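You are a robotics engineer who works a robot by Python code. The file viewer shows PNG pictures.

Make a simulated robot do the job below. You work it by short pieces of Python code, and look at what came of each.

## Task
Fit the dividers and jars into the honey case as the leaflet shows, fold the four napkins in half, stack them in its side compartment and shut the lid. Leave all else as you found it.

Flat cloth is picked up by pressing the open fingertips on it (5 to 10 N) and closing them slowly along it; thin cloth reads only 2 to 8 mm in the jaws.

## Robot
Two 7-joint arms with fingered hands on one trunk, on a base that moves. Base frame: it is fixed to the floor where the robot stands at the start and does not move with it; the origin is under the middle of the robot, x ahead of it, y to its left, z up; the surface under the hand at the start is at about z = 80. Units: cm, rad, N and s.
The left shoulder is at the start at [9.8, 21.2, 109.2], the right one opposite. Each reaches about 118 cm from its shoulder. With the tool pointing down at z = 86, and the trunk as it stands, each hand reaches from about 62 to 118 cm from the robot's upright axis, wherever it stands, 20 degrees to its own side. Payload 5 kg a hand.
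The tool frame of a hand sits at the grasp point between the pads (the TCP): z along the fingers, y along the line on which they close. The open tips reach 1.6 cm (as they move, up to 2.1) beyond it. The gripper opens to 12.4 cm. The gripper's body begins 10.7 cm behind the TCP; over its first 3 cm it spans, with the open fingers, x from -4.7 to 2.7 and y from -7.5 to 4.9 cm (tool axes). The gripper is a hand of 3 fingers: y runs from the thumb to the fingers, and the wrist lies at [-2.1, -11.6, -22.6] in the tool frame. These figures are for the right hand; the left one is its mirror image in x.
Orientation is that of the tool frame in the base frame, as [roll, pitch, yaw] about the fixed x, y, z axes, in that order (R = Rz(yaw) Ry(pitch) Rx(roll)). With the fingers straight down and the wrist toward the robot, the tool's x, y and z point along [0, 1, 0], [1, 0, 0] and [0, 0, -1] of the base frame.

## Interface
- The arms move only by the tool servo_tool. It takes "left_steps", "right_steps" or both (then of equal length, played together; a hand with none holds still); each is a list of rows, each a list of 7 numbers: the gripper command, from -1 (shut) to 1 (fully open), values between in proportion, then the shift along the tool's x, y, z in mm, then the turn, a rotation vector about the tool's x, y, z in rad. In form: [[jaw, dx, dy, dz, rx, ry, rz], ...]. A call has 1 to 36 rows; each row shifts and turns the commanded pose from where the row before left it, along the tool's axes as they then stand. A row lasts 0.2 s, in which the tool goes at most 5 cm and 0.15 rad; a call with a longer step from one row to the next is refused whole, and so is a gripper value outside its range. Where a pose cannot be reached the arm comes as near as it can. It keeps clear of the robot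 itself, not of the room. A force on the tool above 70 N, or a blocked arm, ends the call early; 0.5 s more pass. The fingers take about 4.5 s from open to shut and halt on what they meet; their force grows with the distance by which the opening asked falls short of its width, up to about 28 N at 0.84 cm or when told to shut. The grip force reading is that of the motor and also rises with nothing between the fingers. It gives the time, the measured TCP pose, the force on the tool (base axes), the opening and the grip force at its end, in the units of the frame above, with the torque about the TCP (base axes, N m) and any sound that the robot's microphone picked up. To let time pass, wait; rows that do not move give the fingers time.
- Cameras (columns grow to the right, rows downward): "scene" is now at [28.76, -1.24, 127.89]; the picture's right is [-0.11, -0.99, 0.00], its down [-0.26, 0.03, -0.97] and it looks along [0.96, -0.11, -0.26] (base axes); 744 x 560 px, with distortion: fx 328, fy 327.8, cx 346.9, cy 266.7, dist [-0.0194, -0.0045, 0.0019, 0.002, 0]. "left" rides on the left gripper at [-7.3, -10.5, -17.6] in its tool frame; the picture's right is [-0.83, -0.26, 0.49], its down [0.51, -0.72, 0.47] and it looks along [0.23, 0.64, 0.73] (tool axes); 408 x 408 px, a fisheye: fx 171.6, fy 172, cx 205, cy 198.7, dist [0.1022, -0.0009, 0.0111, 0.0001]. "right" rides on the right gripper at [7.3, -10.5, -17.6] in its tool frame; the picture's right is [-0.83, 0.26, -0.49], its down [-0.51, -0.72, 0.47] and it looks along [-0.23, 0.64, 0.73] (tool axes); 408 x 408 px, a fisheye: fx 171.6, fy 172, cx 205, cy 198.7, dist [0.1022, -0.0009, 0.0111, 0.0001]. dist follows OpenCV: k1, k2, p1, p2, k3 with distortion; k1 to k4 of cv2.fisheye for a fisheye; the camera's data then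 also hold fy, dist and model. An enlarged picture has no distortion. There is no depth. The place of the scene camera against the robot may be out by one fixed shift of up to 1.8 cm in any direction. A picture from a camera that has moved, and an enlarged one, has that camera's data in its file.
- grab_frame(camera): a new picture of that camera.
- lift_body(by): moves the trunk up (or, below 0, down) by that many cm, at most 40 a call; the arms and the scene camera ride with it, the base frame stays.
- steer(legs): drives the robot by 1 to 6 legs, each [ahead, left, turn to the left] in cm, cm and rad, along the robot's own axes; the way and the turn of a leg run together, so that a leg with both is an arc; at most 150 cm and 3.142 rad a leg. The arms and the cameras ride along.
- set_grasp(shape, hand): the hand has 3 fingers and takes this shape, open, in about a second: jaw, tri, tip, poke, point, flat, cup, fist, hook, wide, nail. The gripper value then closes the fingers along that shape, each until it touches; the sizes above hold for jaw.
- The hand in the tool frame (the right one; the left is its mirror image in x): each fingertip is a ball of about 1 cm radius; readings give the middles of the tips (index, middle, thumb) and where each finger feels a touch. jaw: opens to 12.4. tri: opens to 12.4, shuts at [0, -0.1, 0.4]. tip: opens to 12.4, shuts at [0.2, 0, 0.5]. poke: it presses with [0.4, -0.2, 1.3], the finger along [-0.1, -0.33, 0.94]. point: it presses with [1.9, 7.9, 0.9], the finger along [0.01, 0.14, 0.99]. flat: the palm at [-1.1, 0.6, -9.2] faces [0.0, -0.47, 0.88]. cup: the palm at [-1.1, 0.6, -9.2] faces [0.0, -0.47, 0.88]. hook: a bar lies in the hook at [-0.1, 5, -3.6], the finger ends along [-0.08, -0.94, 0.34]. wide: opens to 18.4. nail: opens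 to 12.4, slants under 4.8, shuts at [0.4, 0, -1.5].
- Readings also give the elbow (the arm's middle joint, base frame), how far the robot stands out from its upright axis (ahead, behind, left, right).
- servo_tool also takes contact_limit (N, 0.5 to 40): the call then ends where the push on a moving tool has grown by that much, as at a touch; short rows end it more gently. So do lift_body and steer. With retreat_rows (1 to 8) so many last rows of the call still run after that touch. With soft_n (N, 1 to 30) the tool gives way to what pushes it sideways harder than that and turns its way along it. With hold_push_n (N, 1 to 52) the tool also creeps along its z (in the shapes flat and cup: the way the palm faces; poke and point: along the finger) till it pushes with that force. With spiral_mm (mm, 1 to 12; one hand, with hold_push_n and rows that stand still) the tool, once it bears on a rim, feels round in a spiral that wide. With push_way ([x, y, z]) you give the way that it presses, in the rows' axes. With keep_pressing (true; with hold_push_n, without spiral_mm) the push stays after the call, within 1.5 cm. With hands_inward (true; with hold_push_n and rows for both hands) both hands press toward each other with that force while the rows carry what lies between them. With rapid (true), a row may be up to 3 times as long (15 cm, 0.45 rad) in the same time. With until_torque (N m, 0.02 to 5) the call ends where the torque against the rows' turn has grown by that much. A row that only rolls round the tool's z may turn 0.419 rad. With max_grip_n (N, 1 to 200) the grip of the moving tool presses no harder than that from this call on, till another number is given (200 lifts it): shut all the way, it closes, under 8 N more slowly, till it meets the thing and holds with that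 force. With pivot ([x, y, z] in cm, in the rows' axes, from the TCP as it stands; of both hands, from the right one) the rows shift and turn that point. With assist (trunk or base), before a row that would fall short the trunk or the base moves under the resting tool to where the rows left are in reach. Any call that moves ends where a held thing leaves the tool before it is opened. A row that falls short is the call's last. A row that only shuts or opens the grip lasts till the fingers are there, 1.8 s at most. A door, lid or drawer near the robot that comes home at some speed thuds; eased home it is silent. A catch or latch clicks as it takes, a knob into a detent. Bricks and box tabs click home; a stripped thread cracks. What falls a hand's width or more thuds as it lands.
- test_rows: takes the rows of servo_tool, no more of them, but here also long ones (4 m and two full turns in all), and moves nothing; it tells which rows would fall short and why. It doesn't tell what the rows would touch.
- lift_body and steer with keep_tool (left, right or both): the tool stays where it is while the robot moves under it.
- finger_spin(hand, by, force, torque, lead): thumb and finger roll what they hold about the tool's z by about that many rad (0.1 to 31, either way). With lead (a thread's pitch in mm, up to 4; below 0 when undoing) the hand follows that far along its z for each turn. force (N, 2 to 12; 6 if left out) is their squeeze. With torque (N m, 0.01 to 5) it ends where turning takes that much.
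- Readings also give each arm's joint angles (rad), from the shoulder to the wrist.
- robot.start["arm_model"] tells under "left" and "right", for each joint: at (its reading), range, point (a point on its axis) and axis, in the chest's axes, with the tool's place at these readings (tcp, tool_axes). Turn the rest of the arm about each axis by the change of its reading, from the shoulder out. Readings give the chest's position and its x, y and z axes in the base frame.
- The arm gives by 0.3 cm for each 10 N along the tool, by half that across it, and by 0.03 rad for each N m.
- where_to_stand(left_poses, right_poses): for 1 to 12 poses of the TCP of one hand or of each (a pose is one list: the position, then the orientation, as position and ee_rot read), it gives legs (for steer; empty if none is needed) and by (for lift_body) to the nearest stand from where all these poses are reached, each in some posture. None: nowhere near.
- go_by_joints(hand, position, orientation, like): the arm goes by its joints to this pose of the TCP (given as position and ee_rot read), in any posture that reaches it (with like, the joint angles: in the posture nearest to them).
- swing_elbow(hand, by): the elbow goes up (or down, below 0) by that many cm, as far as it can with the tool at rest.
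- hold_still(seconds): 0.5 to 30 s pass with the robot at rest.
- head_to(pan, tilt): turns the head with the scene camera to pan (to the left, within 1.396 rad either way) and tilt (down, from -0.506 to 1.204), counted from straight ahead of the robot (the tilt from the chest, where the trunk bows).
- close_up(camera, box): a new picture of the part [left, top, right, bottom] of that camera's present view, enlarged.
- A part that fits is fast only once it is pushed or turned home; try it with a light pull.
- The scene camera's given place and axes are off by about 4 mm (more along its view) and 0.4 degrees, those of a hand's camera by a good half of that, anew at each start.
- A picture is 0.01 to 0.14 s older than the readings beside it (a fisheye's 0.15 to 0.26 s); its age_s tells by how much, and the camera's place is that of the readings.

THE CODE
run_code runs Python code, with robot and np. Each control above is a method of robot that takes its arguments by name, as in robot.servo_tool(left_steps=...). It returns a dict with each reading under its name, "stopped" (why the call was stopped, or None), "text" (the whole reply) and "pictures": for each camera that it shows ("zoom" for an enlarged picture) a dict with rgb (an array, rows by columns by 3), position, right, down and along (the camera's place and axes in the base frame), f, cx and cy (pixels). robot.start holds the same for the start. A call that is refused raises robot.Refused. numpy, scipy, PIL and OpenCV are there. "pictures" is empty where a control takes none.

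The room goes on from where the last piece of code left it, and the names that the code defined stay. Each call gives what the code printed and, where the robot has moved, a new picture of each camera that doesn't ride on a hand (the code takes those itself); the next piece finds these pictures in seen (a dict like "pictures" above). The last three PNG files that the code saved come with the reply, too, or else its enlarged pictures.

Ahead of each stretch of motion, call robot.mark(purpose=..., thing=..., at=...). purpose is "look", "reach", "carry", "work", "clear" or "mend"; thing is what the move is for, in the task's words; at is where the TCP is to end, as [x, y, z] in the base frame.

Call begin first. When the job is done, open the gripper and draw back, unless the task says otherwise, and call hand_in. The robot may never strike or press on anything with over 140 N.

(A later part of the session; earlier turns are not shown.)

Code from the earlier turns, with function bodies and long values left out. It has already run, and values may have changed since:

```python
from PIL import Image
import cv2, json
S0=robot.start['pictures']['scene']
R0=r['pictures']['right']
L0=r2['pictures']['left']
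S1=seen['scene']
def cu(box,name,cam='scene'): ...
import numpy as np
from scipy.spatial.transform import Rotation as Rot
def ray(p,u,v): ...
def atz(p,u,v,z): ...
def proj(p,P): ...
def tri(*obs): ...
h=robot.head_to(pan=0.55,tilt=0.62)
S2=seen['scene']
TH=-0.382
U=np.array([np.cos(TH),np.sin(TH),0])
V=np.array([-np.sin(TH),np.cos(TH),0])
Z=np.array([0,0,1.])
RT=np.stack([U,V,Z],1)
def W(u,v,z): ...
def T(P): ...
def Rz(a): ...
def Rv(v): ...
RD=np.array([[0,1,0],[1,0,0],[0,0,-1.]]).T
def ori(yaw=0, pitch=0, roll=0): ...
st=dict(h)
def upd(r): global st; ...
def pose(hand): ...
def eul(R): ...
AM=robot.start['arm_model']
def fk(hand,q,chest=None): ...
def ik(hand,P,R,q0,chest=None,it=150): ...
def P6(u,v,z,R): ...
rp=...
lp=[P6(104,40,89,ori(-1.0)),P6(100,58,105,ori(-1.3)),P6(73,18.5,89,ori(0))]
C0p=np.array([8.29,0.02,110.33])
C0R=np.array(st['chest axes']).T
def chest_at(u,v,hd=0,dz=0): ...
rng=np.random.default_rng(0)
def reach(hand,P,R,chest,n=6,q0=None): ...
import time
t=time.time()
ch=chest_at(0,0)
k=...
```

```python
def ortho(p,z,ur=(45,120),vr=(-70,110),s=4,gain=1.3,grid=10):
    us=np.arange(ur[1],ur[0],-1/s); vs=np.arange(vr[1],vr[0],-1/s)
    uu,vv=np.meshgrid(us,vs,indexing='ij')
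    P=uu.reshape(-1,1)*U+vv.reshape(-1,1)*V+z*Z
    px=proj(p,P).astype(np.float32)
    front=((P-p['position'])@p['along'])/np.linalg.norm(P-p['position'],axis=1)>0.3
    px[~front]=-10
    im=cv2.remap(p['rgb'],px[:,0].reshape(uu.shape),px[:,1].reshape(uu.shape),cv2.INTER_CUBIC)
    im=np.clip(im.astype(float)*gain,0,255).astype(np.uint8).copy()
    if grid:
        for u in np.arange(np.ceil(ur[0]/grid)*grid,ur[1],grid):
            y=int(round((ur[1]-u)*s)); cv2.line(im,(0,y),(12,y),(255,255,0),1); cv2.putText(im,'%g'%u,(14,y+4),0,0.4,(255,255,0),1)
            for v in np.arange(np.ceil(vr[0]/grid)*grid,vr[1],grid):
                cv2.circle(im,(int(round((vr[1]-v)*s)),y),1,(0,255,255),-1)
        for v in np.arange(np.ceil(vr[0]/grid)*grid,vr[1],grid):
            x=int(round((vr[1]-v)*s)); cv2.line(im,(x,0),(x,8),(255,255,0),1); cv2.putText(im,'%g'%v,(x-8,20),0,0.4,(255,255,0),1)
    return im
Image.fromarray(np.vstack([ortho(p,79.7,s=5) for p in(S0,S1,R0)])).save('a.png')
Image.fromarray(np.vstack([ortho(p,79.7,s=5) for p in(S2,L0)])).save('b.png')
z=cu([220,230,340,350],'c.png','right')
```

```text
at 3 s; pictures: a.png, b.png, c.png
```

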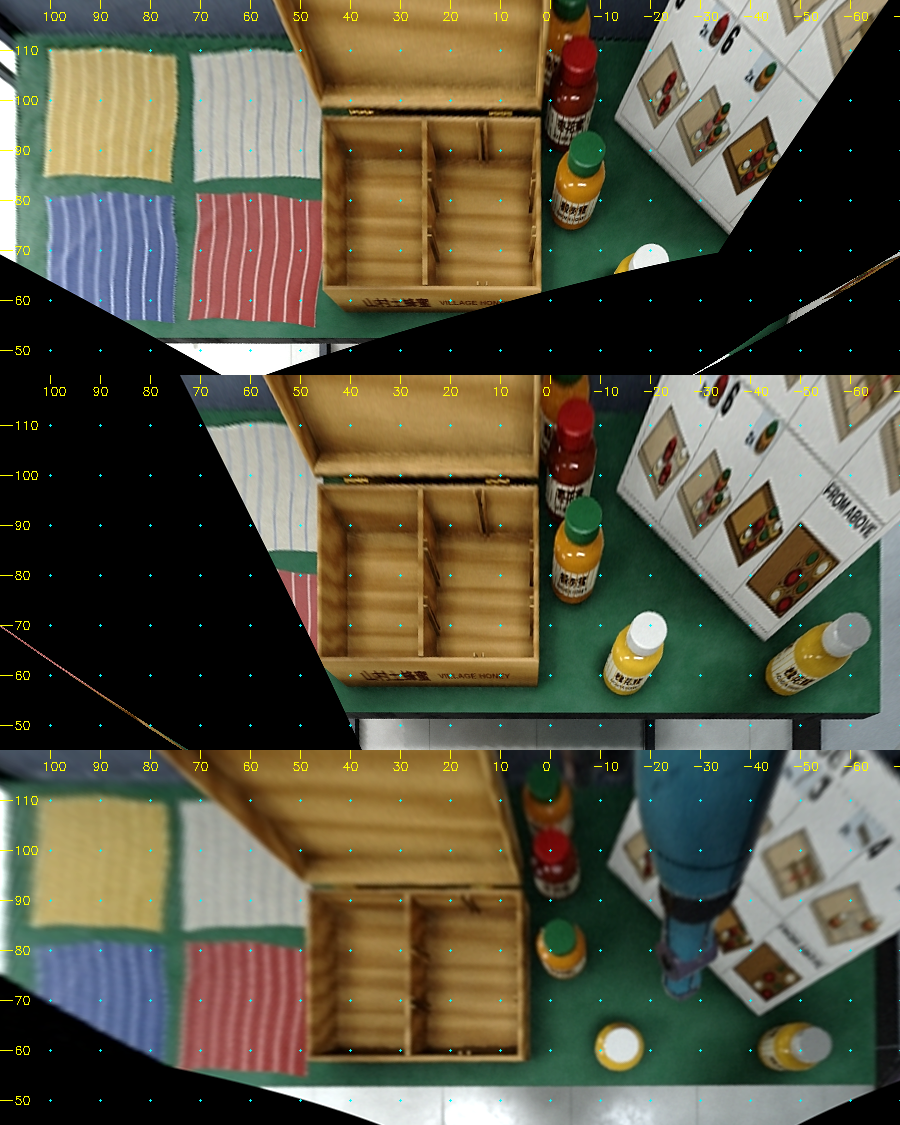

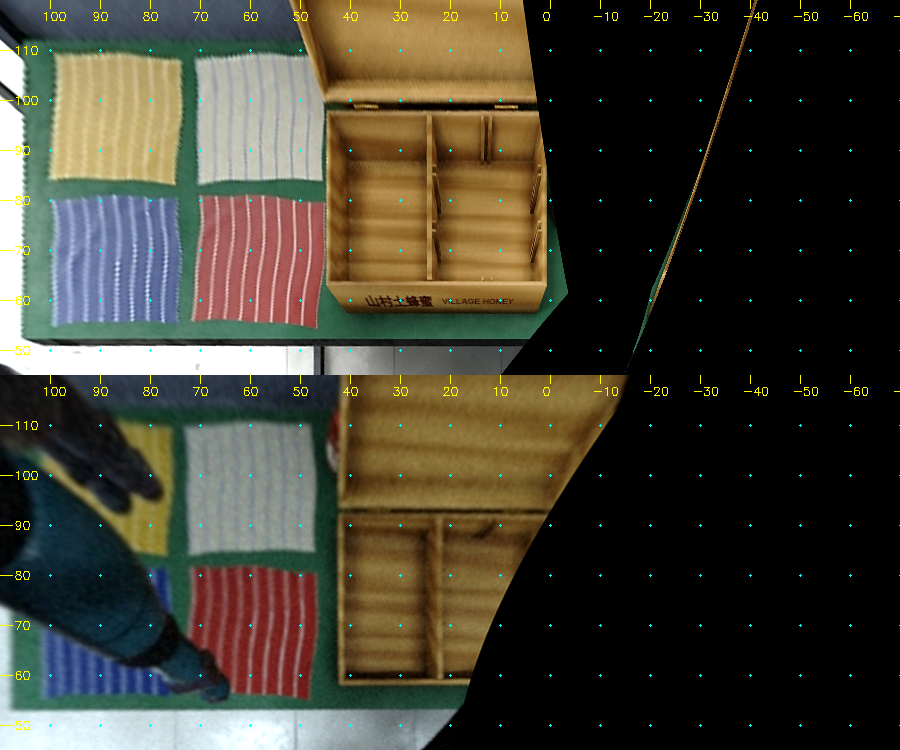

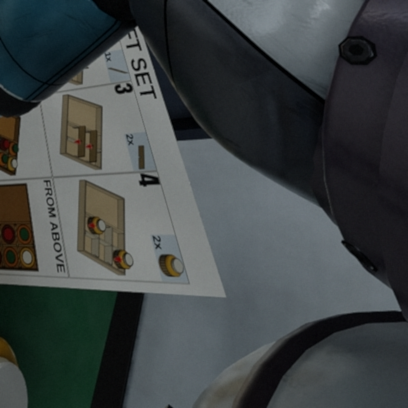

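```python
from scipy.spatial.transform import Slerp
JAW={'left':1.0,'right':1.0}
def jw(cm): return float(np.clip(cm/6.19-1,-1,1))
def interp(A,B,s):
    return (A[0]+(B[0]-A[0])*s, A[1]@Rv(Rot.from_matrix(A[1].T@B[1]).as_rotvec()*s), A[2]+(B[2]-A[2])*s)
def plan(hand,wps,v=4.0,w=0.13,blend=4.0,n=None,start=None):
    # wps: (u,v,z) in table frame, R, jaw
    p,R=pose(hand) if start is None else start[:2]
    K=[(p,R,JAW[hand] if start is None else start[2])]
    for x in wps:
        K.append((W(*x[0]), x[1] if len(x)>1 and x[1] is not None else K[-1][1], x[2] if len(x)>2 and x[2] is not None else K[-1][2]))
    D=[K[0]]; L=[np.linalg.norm(K[i+1][0]-K[i][0]) for i in range(len(K)-1)]
    for i in range(len(K)-1):
        a=0 if i==0 else min(0.5,blend/max(L[i],1e-6)); b=1 if i==len(K)-2 else 1-min(0.5,blend/max(L[i],1e-6))
        for s in np.linspace(a,b,30): D.append(interp(K[i],K[i+1],s))
        if i<len(K)-2:
            A=interp(K[i],K[i+1],b); C=interp(K[i+1],K[i+2],min(0.5,blend/max(L[i+1],1e-6)))
            for s in np.linspace(0,1,14)[1:-1]: D.append(interp(interp(A,K[i+1],s),interp(K[i+1],C,s),s))
    c=[0]
    for A,B in zip(D[:-1],D[1:]):
        c.append(c[-1]+max(np.linalg.norm(B[0]-A[0])/v,np.linalg.norm(Rot.from_matrix(A[1].T@B[1]).as_rotvec())/w,abs(B[2]-A[2])/0.12,1e-9))
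    c=np.array(c); N=n or int(np.ceil(c[-1]+(1.4 if c[-1]>2.5 else 0)))
    N=max(N,1); sp=np.ones(N)
    if N>=4: sp[0]=sp[-1]=0.45; sp[1]=sp[-2]=0.85
    s=np.cumsum(sp)/sp.sum()*c[-1]; out=[K[0]]
    for x in s:
        i=min(max(np.searchsorted(c,x)-1,0),len(D)-2); out.append(interp(D[i],D[i+1],min(1,(x-c[i])/(c[i+1]-c[i]))))
    return out
def rows_of(tr):
    return [[float(np.clip(B[2],-1,1))]+(A[1].T@(B[0]-A[0])*10).tolist()+Rot.from_matrix(A[1].T@B[1]).as_rotvec().tolist() for A,B in zip(tr[:-1],tr[1:])]
def show(hand):
    p,R=pose(hand); Rl=RT.T@R
    print(hand,'t',st['t'],'uvz',T(p),'y',Rl[:,1],'z',Rl[:,2],'F',T(st[hand+'_wrist_force']),'Tq',T(st[hand+'_wrist_torque']),'open',st[hand+'_opening'],'grip',st[hand+'_finger_force'],'elbow',T(st[hand+'_elbow']),'q',np.array(st[hand+'_joint angles']),'stop',st.get('stopped'))
KNOWN=set(robot.start.keys())
def extra(r):
    for l in r['text'].split('\n'):
        if l.split(':')[0] not in KNOWN: print('  >',l)
def run(hand,tr,**kw):
    rows=rows_of(tr)
    for i in range(0,len(rows),36):
        r=upd(robot.servo_tool(**{hand+'_steps':rows[i:i+36]},**kw)); JAW[hand]=rows[i:i+36][-1][0]; extra(r)
        if r['stopped']: break
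    show(hand); return r
def go(hand,wps,v=4.0,w=0.13,blend=4.0,n=None,**kw): return run(hand,plan(hand,wps,v,w,blend,n),**kw)
def test(hand,tr):
    rows=rows_of(tr); print(len(rows),'rows'); print(robot.test_rows(**{hand+'_steps':rows[:36]})['text'])
def mark(purpose,thing,uvz): robot.mark(purpose=purpose,thing=thing,at=[round(float(x),1) for x in W(*uvz)])
def drive(u,v,hd=0,**kw):
    x,y,a=st['robot x, y, heading']; d=W(u,v,0)-[x,y,0]; t=TH+hd-a
    l=Rz(-(a+t/2))@d/np.sinc(t/2/np.pi)
    r=upd(robot.steer(legs=[[float(l[0]),float(l[1]),float(t)]],**kw)); extra(r)
    x,y,a=st['robot x, y, heading']; print('base',T([x,y,0]),a-TH,r['stopped']); return r
def snap(cam,name=None,k=2):
    p=robot.grab_frame(camera=cam)['pictures'][cam]
    if name: Image.fromarray(p['rgb']).resize((p['rgb'].shape[1]*k,p['rgb'].shape[0]*k),Image.BICUBIC).save(name)
    return p
print('right wall',T(atz(S1,600,350,0)),T(atz(S1,730,462,0)),'foot',T(atz(S1,504,472,2)),T(atz(S2,300,372,2)))
print('lid inner',[T(tri(*o)[0]) for o in ([(S0,306,254),(S1,46,130),(R0,277/2,147/2)],[(S0,462,262),(S1,246,116),(R0,414/2,268/2)])])
mark('reach','honey case',(59.5,-16.5,120.7))
drive(0,20)
upd(robot.head_to(pan=-0.1,tilt=0.62))
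```

```text
right wall [  94.83 -141.87    0.  ] [  39.51 -144.12    0.  ] foot [ 60.2  -61.19   2.  ] [ 60.06 100.17   2.  ]
lid inner [array([ 99.23,  39.93, 110.75]), array([ 98.74,   4.79, 111.4 ])]
base [-0.01 20.21  0.  ] 0.010000000000000009 None
at 7 s; pictures: scene
```

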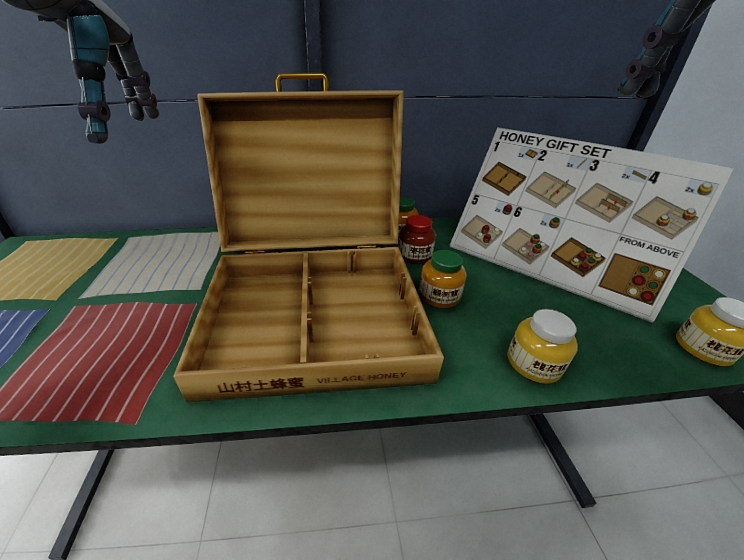

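```python
S3=seen['scene']; R1=snap('right','r.png'); L1=snap('left','l.png')
print(T(S3['position']),T(R1['position']),T(L1['position'])); show('left'); show('right')
Zd=cu([165,230,455,410],'c.png')
```

```text
[ 27.9   19.27 123.98] [ 49.09  -8.78 138.26] [ 68.51  39.31 132.32]
left t 6.8 uvz [ 78.88  46.88 114.83] y [1.   0.01 0.  ] z [ 0.    0.01 -1.  ] F [-0.15 -0.17  0.6 ] Tq [0.04 0.01 0.03] open 12.38 grip 0.1 elbow [ 48.34  68.78 102.58] q [ 1.95  0.64 -0.52  1.75  0.9  -2.    0.57] stop None
right t 6.8 uvz [ 59.72 -15.99 120.68] y [1.   0.   0.01] z [ 0.01  0.   -1.  ] F [-0.13  0.06  0.3 ] Tq [-0.01  0.01 -0.01] open 12.38 grip 0.0 elbow [ 33.65 -42.76 109.2 ] q [ 2.06  1.1  -0.51  2.05 -1.73  2.01 -2.4 ] stop None
at 7 s; pictures: r.png, l.png, c.png
```

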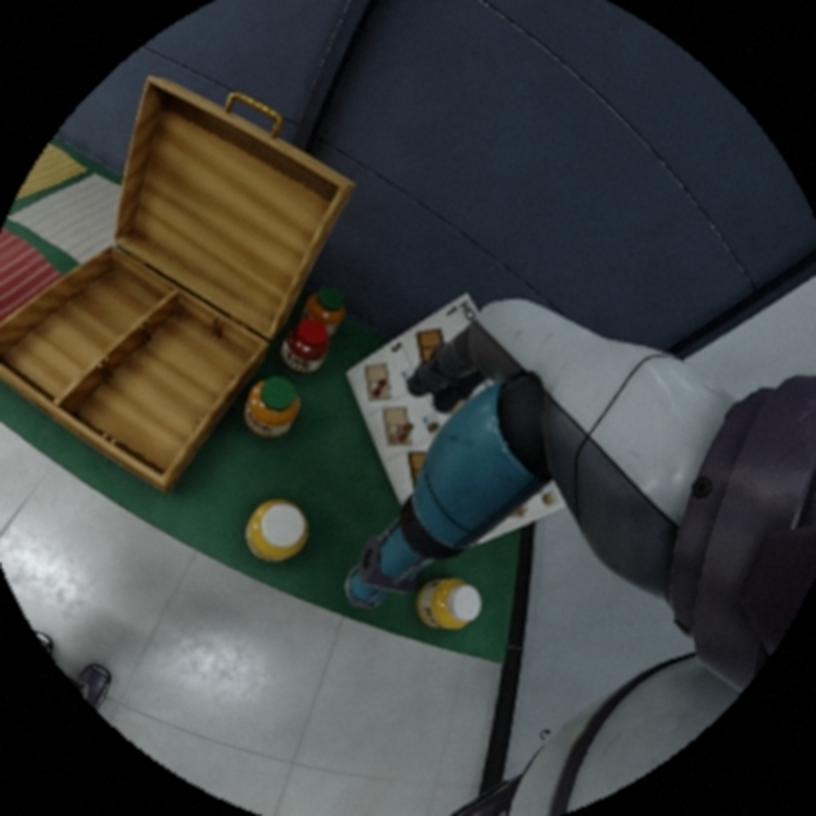

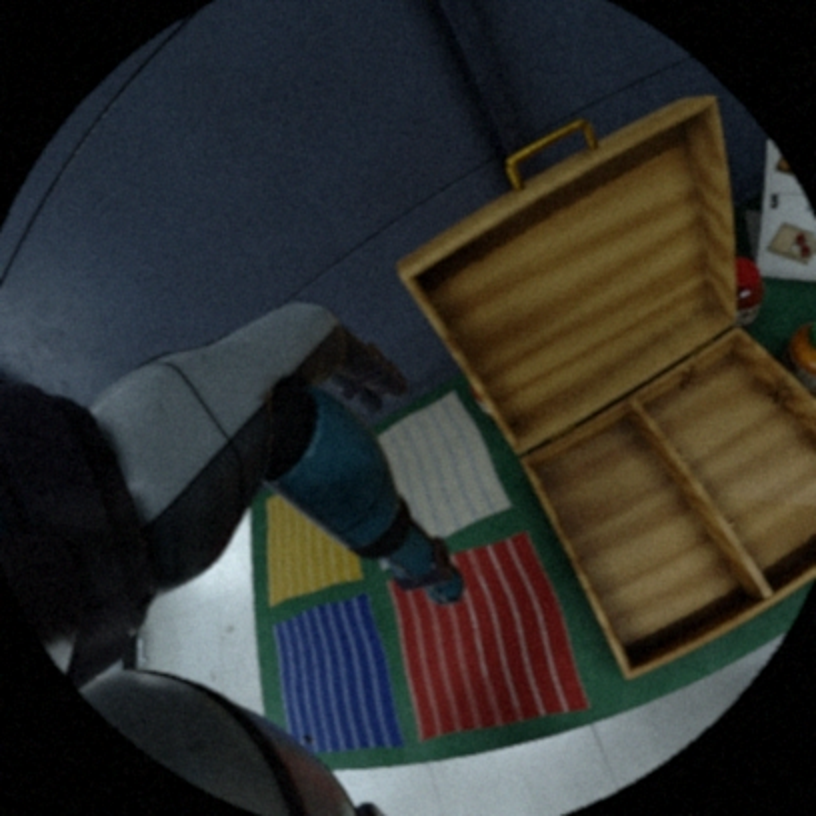

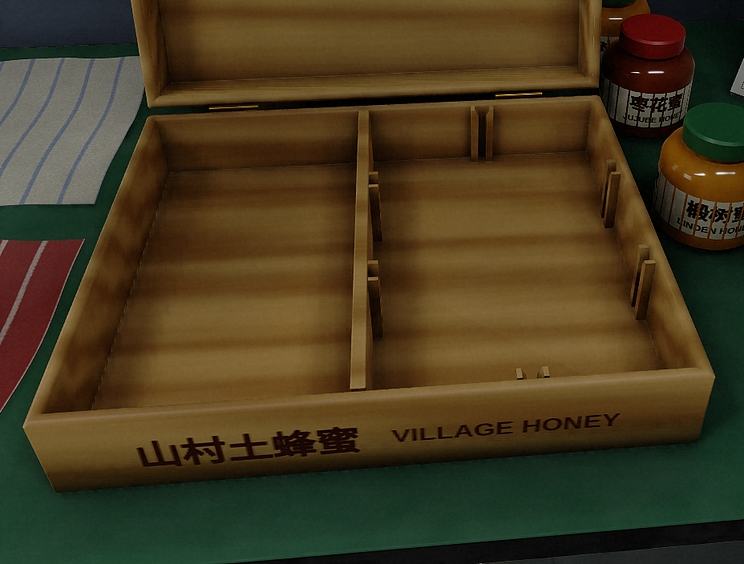

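```python
la=np.arctan2(97.3-89.3,115.4-85.4)
LA=np.array([np.sin(la),0,np.cos(la)]); LN=np.array([np.cos(la),0,-np.sin(la)])
def obox(o,ax,lo,hi): return (np.array(o,float),np.array(ax,float),np.array(lo,float),np.array(hi,float))
E=np.eye(3)
la_=np.array([66.8-96,-42.8+13.1,0]); la_/=np.linalg.norm(la_); lu=np.array([107.4-96,-23.9+13.1,26.]); lu-=la_*(lu@la_); lu/=np.linalg.norm(lu)
OB={'lid':obox([89.3,0,85.4],[LA,E[1],LN],[0,2.8,0],[31.3,41.7,5.5]),
'handle':obox([89.3,0,85.4],[LA,E[1],LN],[31,16.5,1],[35.5,27.5,4]),
'case':obox([0,0,0],E,[58,2.8,79],[89.4,41.7,85.5]),
'wall':obox([0,0,0],E,[112,-90,0],[130,115,250]),
'table':obox([0,0,0],E,[52.4,-65.5,77],[112,105.5,79.7]),
'leaf':obox([96,-13.1,79.7],[la_,lu,np.cross(la_,lu)],[0,0,-1],[42,30.6,1])}
JARS={'g1':(78.2,-4),'r1':(92.5,-2.6),'g2':(103.8,-1.3),'w1':(60.1,-14.1),'w2':(59.9,-45.9),'r2':(104,39)}
def dbox(P,b):
    o,ax,lo,hi=b; x=(P-o)@ax.T; d=np.maximum(lo-x,x-hi)
    return np.linalg.norm(np.maximum(d,0),axis=-1)+np.minimum(d.max(-1),0)
def hand_spheres(hand,op=12.4):
    g=op/2+1; S=[]
    for x in(0.9,-1.6):
        for (y,z,r) in((g,0.5,1),(g*0.8+2.0,-2.5,1.15),(g*0.55+3.0,-5.5,1.3),(3.3,-9.5,1.5)): S.append((x,y,z,r))
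    for (x,y,z,r) in((0,-g,0.3,1),(0,-g*0.8-1.3,-2.5,1.2),(0,-g*0.5-3,-5.5,1.5),(0,-5,-9.5,2.2)): S.append((x,y,z,r))
    S+=[(-1,0.5,-12,3.5),(-1,-3.5,-13,3.8),(-2,-7,-17,4.2),(-2.1,-11.6,-22.6,6.5),(7.3,-10.5,-17.6,2.3),(4,-10.5,-19,2)]
    S=np.array(S,float)
    if hand=='left': S[:,0]*=-1
    return S
def body(hand,P,R,q=None,op=12.4,chest=None):
    S=hand_spheres(hand,op); C=T(P+S[:,:3]@R.T); r=S[:,3]
    if q is not None:
        pts=fk(hand,q,chest)[2]; a=np.array([pts[3]+(pts[5]-pts[3])*s for s in np.linspace(0,1,9)]+[pts[1]+(pts[3]-pts[1])*s for s in (0.6,0.8)])
        C=np.vstack([C,T(a)]); r=np.r_[r,np.full(len(a),6.5)]
    return C,r
def clear(hand,P,R,q=None,op=12.4,chest=None,skip=()):
    C,r=body(hand,P,R,q,op,chest); out={k:float((dbox(C,b)-r).min()) for k,b in OB.items() if k not in skip}
    for k,(u,v) in JARS.items():
        if k in skip: continue
        rr=np.hypot(C[:,0]-u,C[:,1]-v); dd=[]
        for rad,top in((4.1,87.3),(2.5,89.4)):
            d=np.stack([rr-rad,C[:,2]-top],1); dd.append((np.linalg.norm(np.maximum(d,0),axis=1)+np.minimum(d.max(1),0)-r).min())
        out[k]=float(min(dd))
    return out
def check(hand,tr,skip=(),chest=None,q=None):
    q=st[hand+'_joint angles'] if q is None else q; m={}; e=0
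    for P,R,j in tr:
        q,e1,e2=ik(hand,P,R,q,chest); e=max(e,e1+e2*30)
        for k,d in clear(hand,P,R,q,(j+1)*6.19,chest,skip).items(): m[k]=min(m.get(k,99),d)
    print(len(tr)-1,'rows; ik err %.2f'%e,{k:round(d,1) for k,d in m.items() if d<6},'q',q); return q
G=np.array([(u,v,81.) for u in(96,100,104,108) for v in(5,12,19,26,33,40)])
def vis(hand,P,R):
    sx=1 if hand=='right' else -1
    c=T(P+R@np.array([7.3*sx,-10.5,-17.6])); al=T(R@np.array([-0.23*sx,0.64,0.73])); rt=T(R@np.array([-0.83,0.26*sx,-0.49*sx]))
    d=G-c; dn=d/np.linalg.norm(d,axis=1)[:,None]
    ok=(dn@al>0.55)&((dn@rt)*sx<0.05)
    pts=c+d[:,None,:]*np.linspace(0,1,40)[None,:,None]
    return (ok&(dbox(pts,OB['lid']).min(1)>0)).mean(),c
for hand in('right','left'):
    res=[]; sx=1 if hand=='right' else -1
    for i in range(4000):
        x=(rng.uniform(80,106),rng.uniform(-35,-3) if sx>0 else rng.uniform(48,75),rng.uniform(94,125)); a=(sx*rng.uniform(-0.3,1.5),rng.uniform(-0.9,0.3),rng.uniform(-0.8,0.8))
        P,R=W(*x),ori(*a); f,c=vis(hand,P,R)
        if f<0.7: continue
        if min(clear(hand,P,R).values())<3.5: continue
        q,e1,e2=ik(hand,P,R,st[hand+'_joint angles'],None,40)
        if e1>0.2 or min(clear(hand,P,R,q).values())<3.5: continue
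        res.append((f-0.15*np.linalg.norm(Rot.from_matrix(ori(0).T@R).as_rotvec()),f,np.array(x),np.array(a),c,q))
    res.sort(key=lambda x:-x[0]); print(hand,len(res))
    for x in res[:6]: print(round(x[1],2),*x[2:])
```

```text
right 0
left 1
0.75 [90.02 65.26 98.63] [ 0.22 -0.89 -0.73] [ 95.86  73.03 118.1 ] [ 2.1   0.55 -0.44  0.41  1.1  -1.96  0.58]
at 7 s; pictures: none, as the robot has not moved
```

```python
def search(hand,ch,fmin,N=2500):
    res=[]; sx=1 if hand=='right' else -1
    for i in range(N):
        x=(rng.uniform(84,106),rng.uniform(-30,-3) if sx>0 else rng.uniform(48,72),rng.uniform(94,120)); a=(sx*rng.uniform(-0.3,1.5),rng.uniform(-0.7,0.3),rng.uniform(-0.6,0.6))
        P,R=W(*x),ori(*a); f,c=vis(hand,P,R)
        if f<fmin: continue
        if min(clear(hand,P,R).values())<3: continue
        q,e1,e2=ik(hand,P,R,st[hand+'_joint angles'],ch,40)
        if e1>0.2 or min(clear(hand,P,R,q,chest=ch).values())<3: continue
        res.append((f-0.25*np.linalg.norm(Rot.from_matrix(ori(0).T@R).as_rotvec()),f,np.array(x),np.array(a),c,q))
    res.sort(key=lambda x:-x[0]); print(hand,len(res))
    for x in res[:5]: print(round(x[1],2),*x[2:])
for ub in(0,12):
    for hand in('right','left'): print(ub,end=' '); search(hand,chest_at(ub,20),0.25,5000)
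```

```text
0 right 86
0.42 [ 95.39 -25.92 119.09] [-0.17 -0.34  0.44] [ 91.76 -26.27 140.54] [ 2.52  0.46 -0.83  0.18 -2.    1.7  -3.  ]
0.42 [ 98.37 -14.11 104.17] [ 0.03 -0.29  0.6 ] [ 93.72 -18.12 125.04] [ 2.09  0.55 -0.65  0.73 -1.84  1.6  -2.82]
0.42 [ 94.29 -26.56 117.89] [-0.17 -0.32  0.6 ] [ 89.59 -29.64 138.91] [ 2.33  0.61 -0.65  0.55 -1.94  1.74 -2.78]
0.29 [ 97.02 -21.23 114.13] [ 0.02 -0.18  0.18] [ 89.93 -17.4  134.34] [ 2.39  0.62 -1.13  0.72 -1.77  1.57 -3.  ]
0.25 [ 95.17 -27.77 112.4 ] [-0.07 -0.07  0.01] [ 86.51 -20.01 130.79] [ 2.18  0.7  -0.75  0.98 -2.19  1.63 -2.99]
0 left 798
0.58 [ 97.24  69.18 103.99] [ 0.21 -0.42 -0.49] [ 94.97  70.56 125.58] [ 2.33  0.48 -0.49  0.16  0.88 -1.61  0.12]
0.46 [99.33 71.64 98.05] [-0.15 -0.07 -0.28] [ 89.88  70.83 117.63] [ 2.07  0.59 -0.46  0.53  1.02 -1.48 -0.29]
0.5 [ 99.48  66.67 103.97] [ 0.29 -0.37 -0.18] [ 97.74  62.03 125.15] [ 2.36  0.38 -0.64  0.16  0.74 -1.57  0.11]
0.54 [93.75 60.55 96.88] [ 0.09 -0.68 -0.23] [ 97.73  57.71 118.08] [ 2.27  0.34 -0.7   0.16  0.87 -1.81  0.02]
0.42 [99.62 64.19 94.26] [-0.08 -0.02 -0.28] [ 89.4   62.79 113.42] [ 1.85  0.61 -0.43  0.91  1.01 -1.43 -0.02]
12 right 157
0.62 [ 97.69 -11.38 116.26] [ 0.11 -0.67  0.59] [101.44 -14.69 137.43] [ 2.3   0.6  -0.92  0.81 -1.53  2.01 -2.54]
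0.58 [ 98.97 -14.06 110.99] [-0.18 -0.61  0.43] [101.18 -15.23 132.6 ] [ 2.14  0.65 -0.73  1.   -1.8   1.98 -2.39]
0.58 [ 92.49 -29.72 119.28] [-0.01 -0.67  0.55] [ 95.85 -32.73 140.56] [ 2.53  0.79 -1.35  0.63 -1.33  2.01 -2.76]
0.5 [ 98.55 -13.16 114.52] [ 0.17 -0.55  0.45] [ 99.81 -14.09 136.22] [ 2.26  0.59 -0.83  0.84 -1.71  2.01 -2.75]
0.46 [ 97.98 -24.74 116.26] [ 0.2  -0.3   0.46] [ 93.99 -26.83 137.55] [ 2.22  0.72 -0.66  0.85 -1.78  1.92 -2.99]
12 left 1206
0.88 [97.77 63.26 94.32] [-0.19 -0.58 -0.53] [ 99.83  65.61 115.85] [ 1.87  0.64 -0.44  0.87  1.18 -1.98  0.2 ]
0.83 [98.96 65.31 98.09] [ 0.23 -0.65 -0.25] [102.6   63.43 119.45] [ 1.98  0.66 -0.59  0.88  1.04 -2.    0.42]
0.83 [ 98.72  71.27 110.77] [ 0.28 -0.67 -0.22] [102.97  69.04 131.99] [ 2.39  0.61 -1.01  0.43  1.2  -1.99  0.24]
0.83 [95.67 69.28 99.19] [-0.28 -0.68 -0.46] [ 99.71  69.4  120.57] [ 2.15  0.69 -0.93  0.62  1.4  -2.01 -0.03]
0.79 [ 97.56  70.61 101.12] [-0.39 -0.46 -0.6 ] [ 97.97  74.61 122.5 ] [ 2.13  0.64 -0.56  0.49  1.22 -1.99 -0.2 ]
at 7 s; pictures: none, as the robot has not moved
```

```python
Rl=ori(0.0,-0.5,-0.4)
tr=plan('left',[((86,60,110),None),((94,65,100),Rl)],blend=8)
tr=plan('left',[((94,65,100),Rl)],v=3.0,w=0.1)
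print(vis('left',tr[-1][0],tr[-1][1])); check('left',tr); test('left',tr)
```

```text
(np.float64(0.4583333333333333), array([ 93.92,  65.13, 121.75]))
11 rows; ik err 0.03 {} q [ 2.19  0.48 -0.56  0.38  0.96 -1.79  0.04]
11 rows
every row is in reach
left fingertips at the last pose, as now bent (base frame): [[116.9, 22.0, 96.6], [117.3, 24.3, 95.6], [105.5, 27.6, 103.3]]
at 7 s; pictures: scene
```

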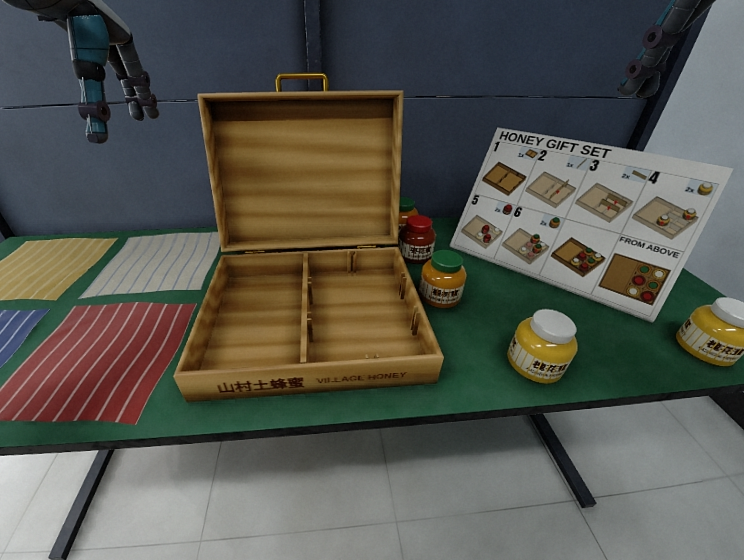

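```python
mark('look','dividers',(94,65,100))
run('left',tr)
L2=snap('left','l.png')
print(proj(L2,[W(103,25,81),W(103,45,81),W(103,5,81)]))
c=proj(L2,[W(103,28,84)])[0]
Ze=cu([int(c[0]-55),int(c[1]-55),int(c[0]+55),int(c[1]+55)],'a.png','left')
```

```text
> left joints allow a turn about the tool's z of: [0.175, -0.698]
left t 10.2 uvz [ 94.09  64.96 100.  ] y [ 0.88 -0.   -0.48] z [-0.44 -0.39 -0.81] F [-0.78 -0.21  0.4 ] Tq [ 0.06 -0.13  0.04] open 12.38 grip 0.0 elbow [ 52.36  62.51 112.99] q [ 2.23  0.5  -0.78  0.36  1.17 -1.75  0.05] stop None
[[323.72 160.6 ]
 [266.73 177.43]
 [363.34 148.99]]
at 10 s; pictures: scene, l.png, a.png
```

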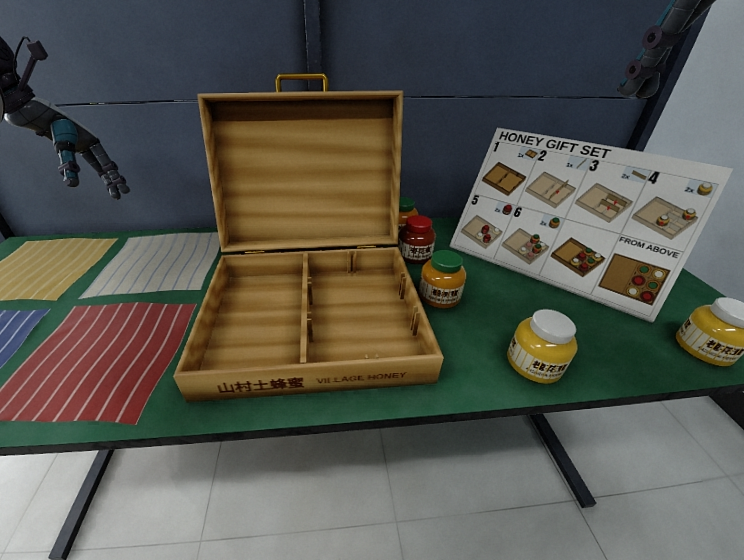

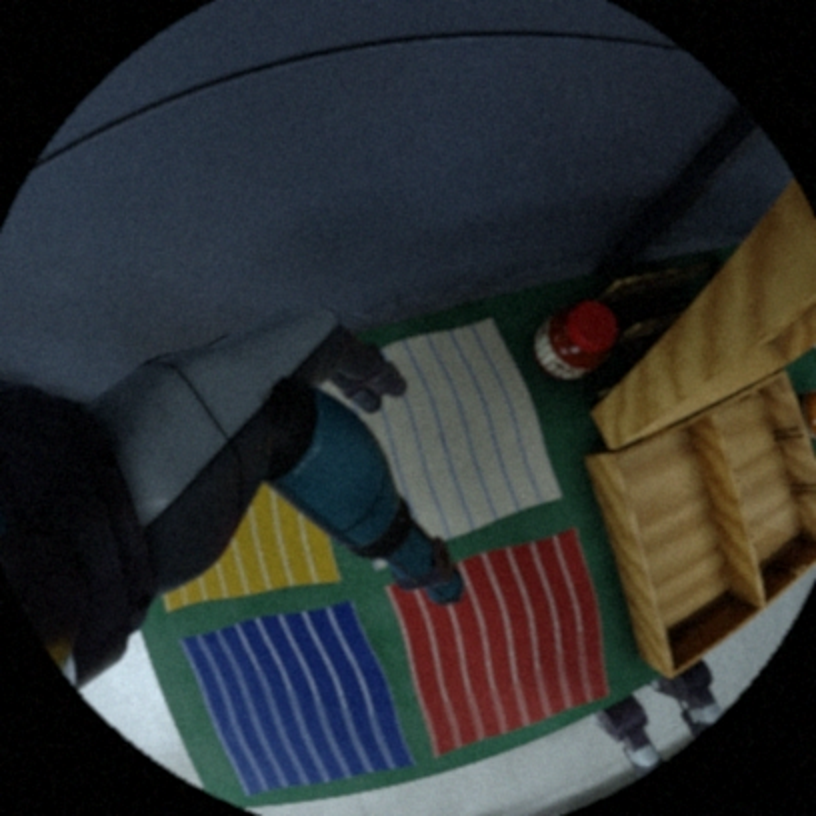

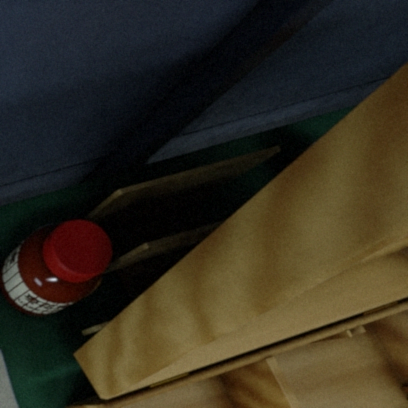

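```python
def cuavg(cam,box,name=None,n=6,gam=0.55,k=2):
    zs=[robot.close_up(camera=cam,box=[int(b) for b in box])['pictures']['zoom'] for _ in range(n)]
    z=dict(zs[0]); a=np.mean([x['rgb'].astype(float) for x in zs],0)
    im=(255*(a/255)**gam).clip(0,255).astype(np.uint8)
    if k!=1:
        im=cv2.resize(im,None,fx=k,fy=k,interpolation=cv2.INTER_CUBIC); z['f']=z['f']*k; z['cx']=(z['cx']+0.5)*k-0.5; z['cy']=(z['cy']+0.5)*k-0.5
    z['rgb']=im
    if name: Image.fromarray(im).save(name)
    return z
Ze=cuavg('left',[275,115,375,215],'a.png',gam=0.45)
print({k:v for k,v in Ze.items() if k!='rgb'})
Image.fromarray(np.vstack([ortho(Ze,z,ur=(85,118),vr=(-5,50),s=14,gain=1,grid=5) for z in(79.7,85)])).save('b.png')
```

```text
{'position': array([111.56,  25.3 , 121.7 ]), 'right': array([-0.63, -0.78,  0.01]), 'down': array([-0.76,  0.61, -0.21]), 'along': array([ 0.16, -0.14, -0.98]), 'f': 855.6, 'cx': -363.3, 'cy': 644.9, 'age_s': 0.21}
at 10 s; pictures: a.png, b.png
```

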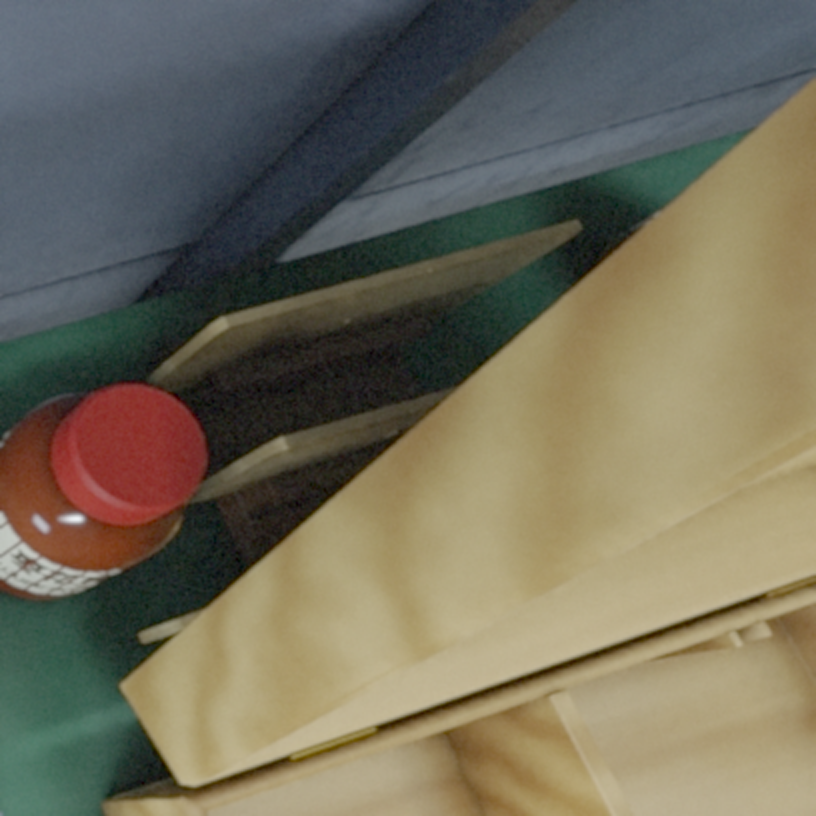

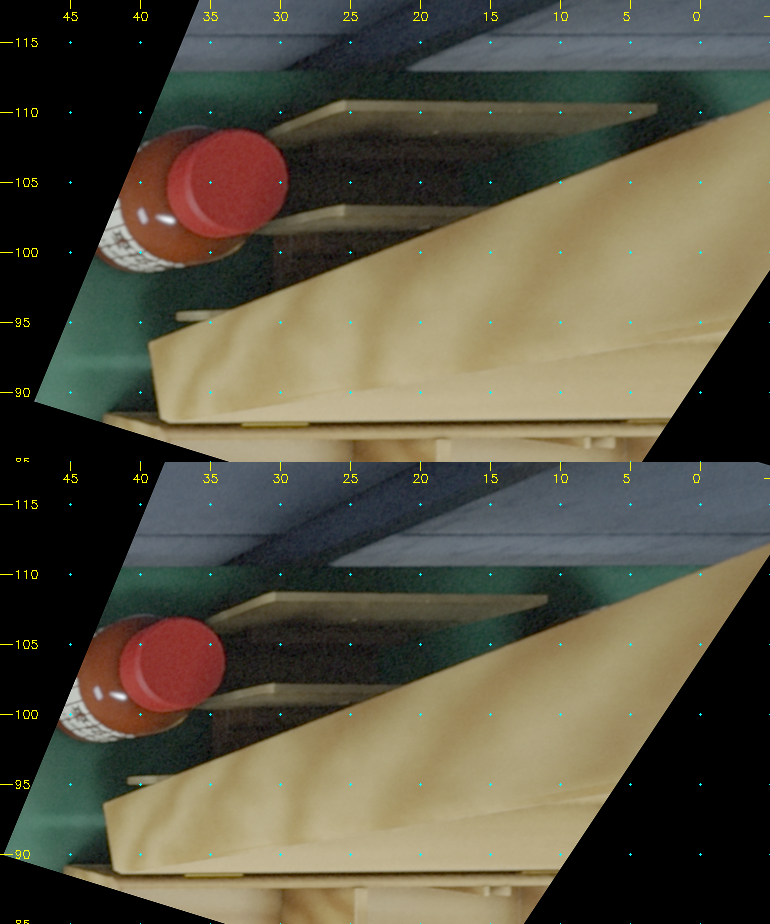

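```python
Hs=cuavg('scene',[262,55,342,115],'a.png',n=2,gam=0.7,k=1)
Hr=cuavg('right',[98,30,158,90],'b.png',n=4,gam=0.7)
Hl=cuavg('left',[285,85,405,205],'c.png',n=4,gam=0.7)
```

```text
at 10 s; pictures: a.png, b.png, c.png
```

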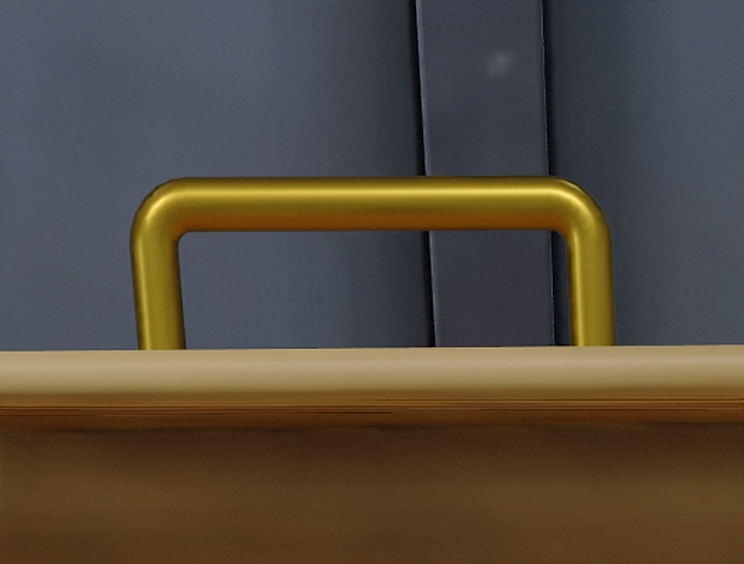

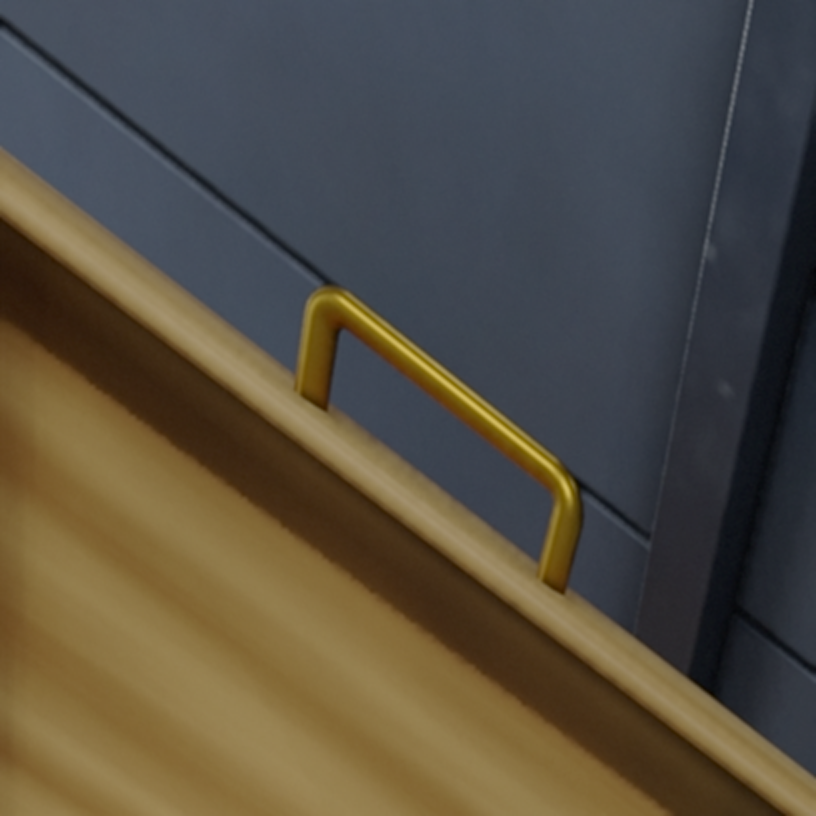

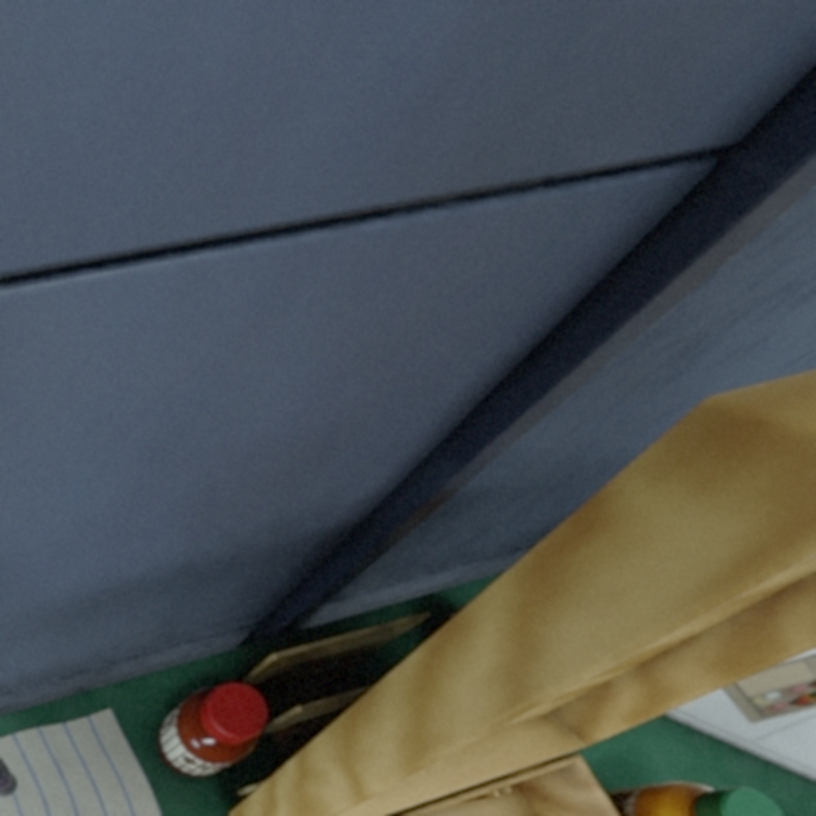

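```python
Cs=cuavg('scene',[165,225,455,410],'a.png',n=2,gam=0.6,k=1)
Cr=cuavg('right',[0,110,145,255],'b.png',n=4,gam=0.7)
Cl=cuavg('left',[275,180,408,345],'c.png',n=4,gam=0.7)
```

```text
at 10 s; pictures: a.png, b.png, c.png
```

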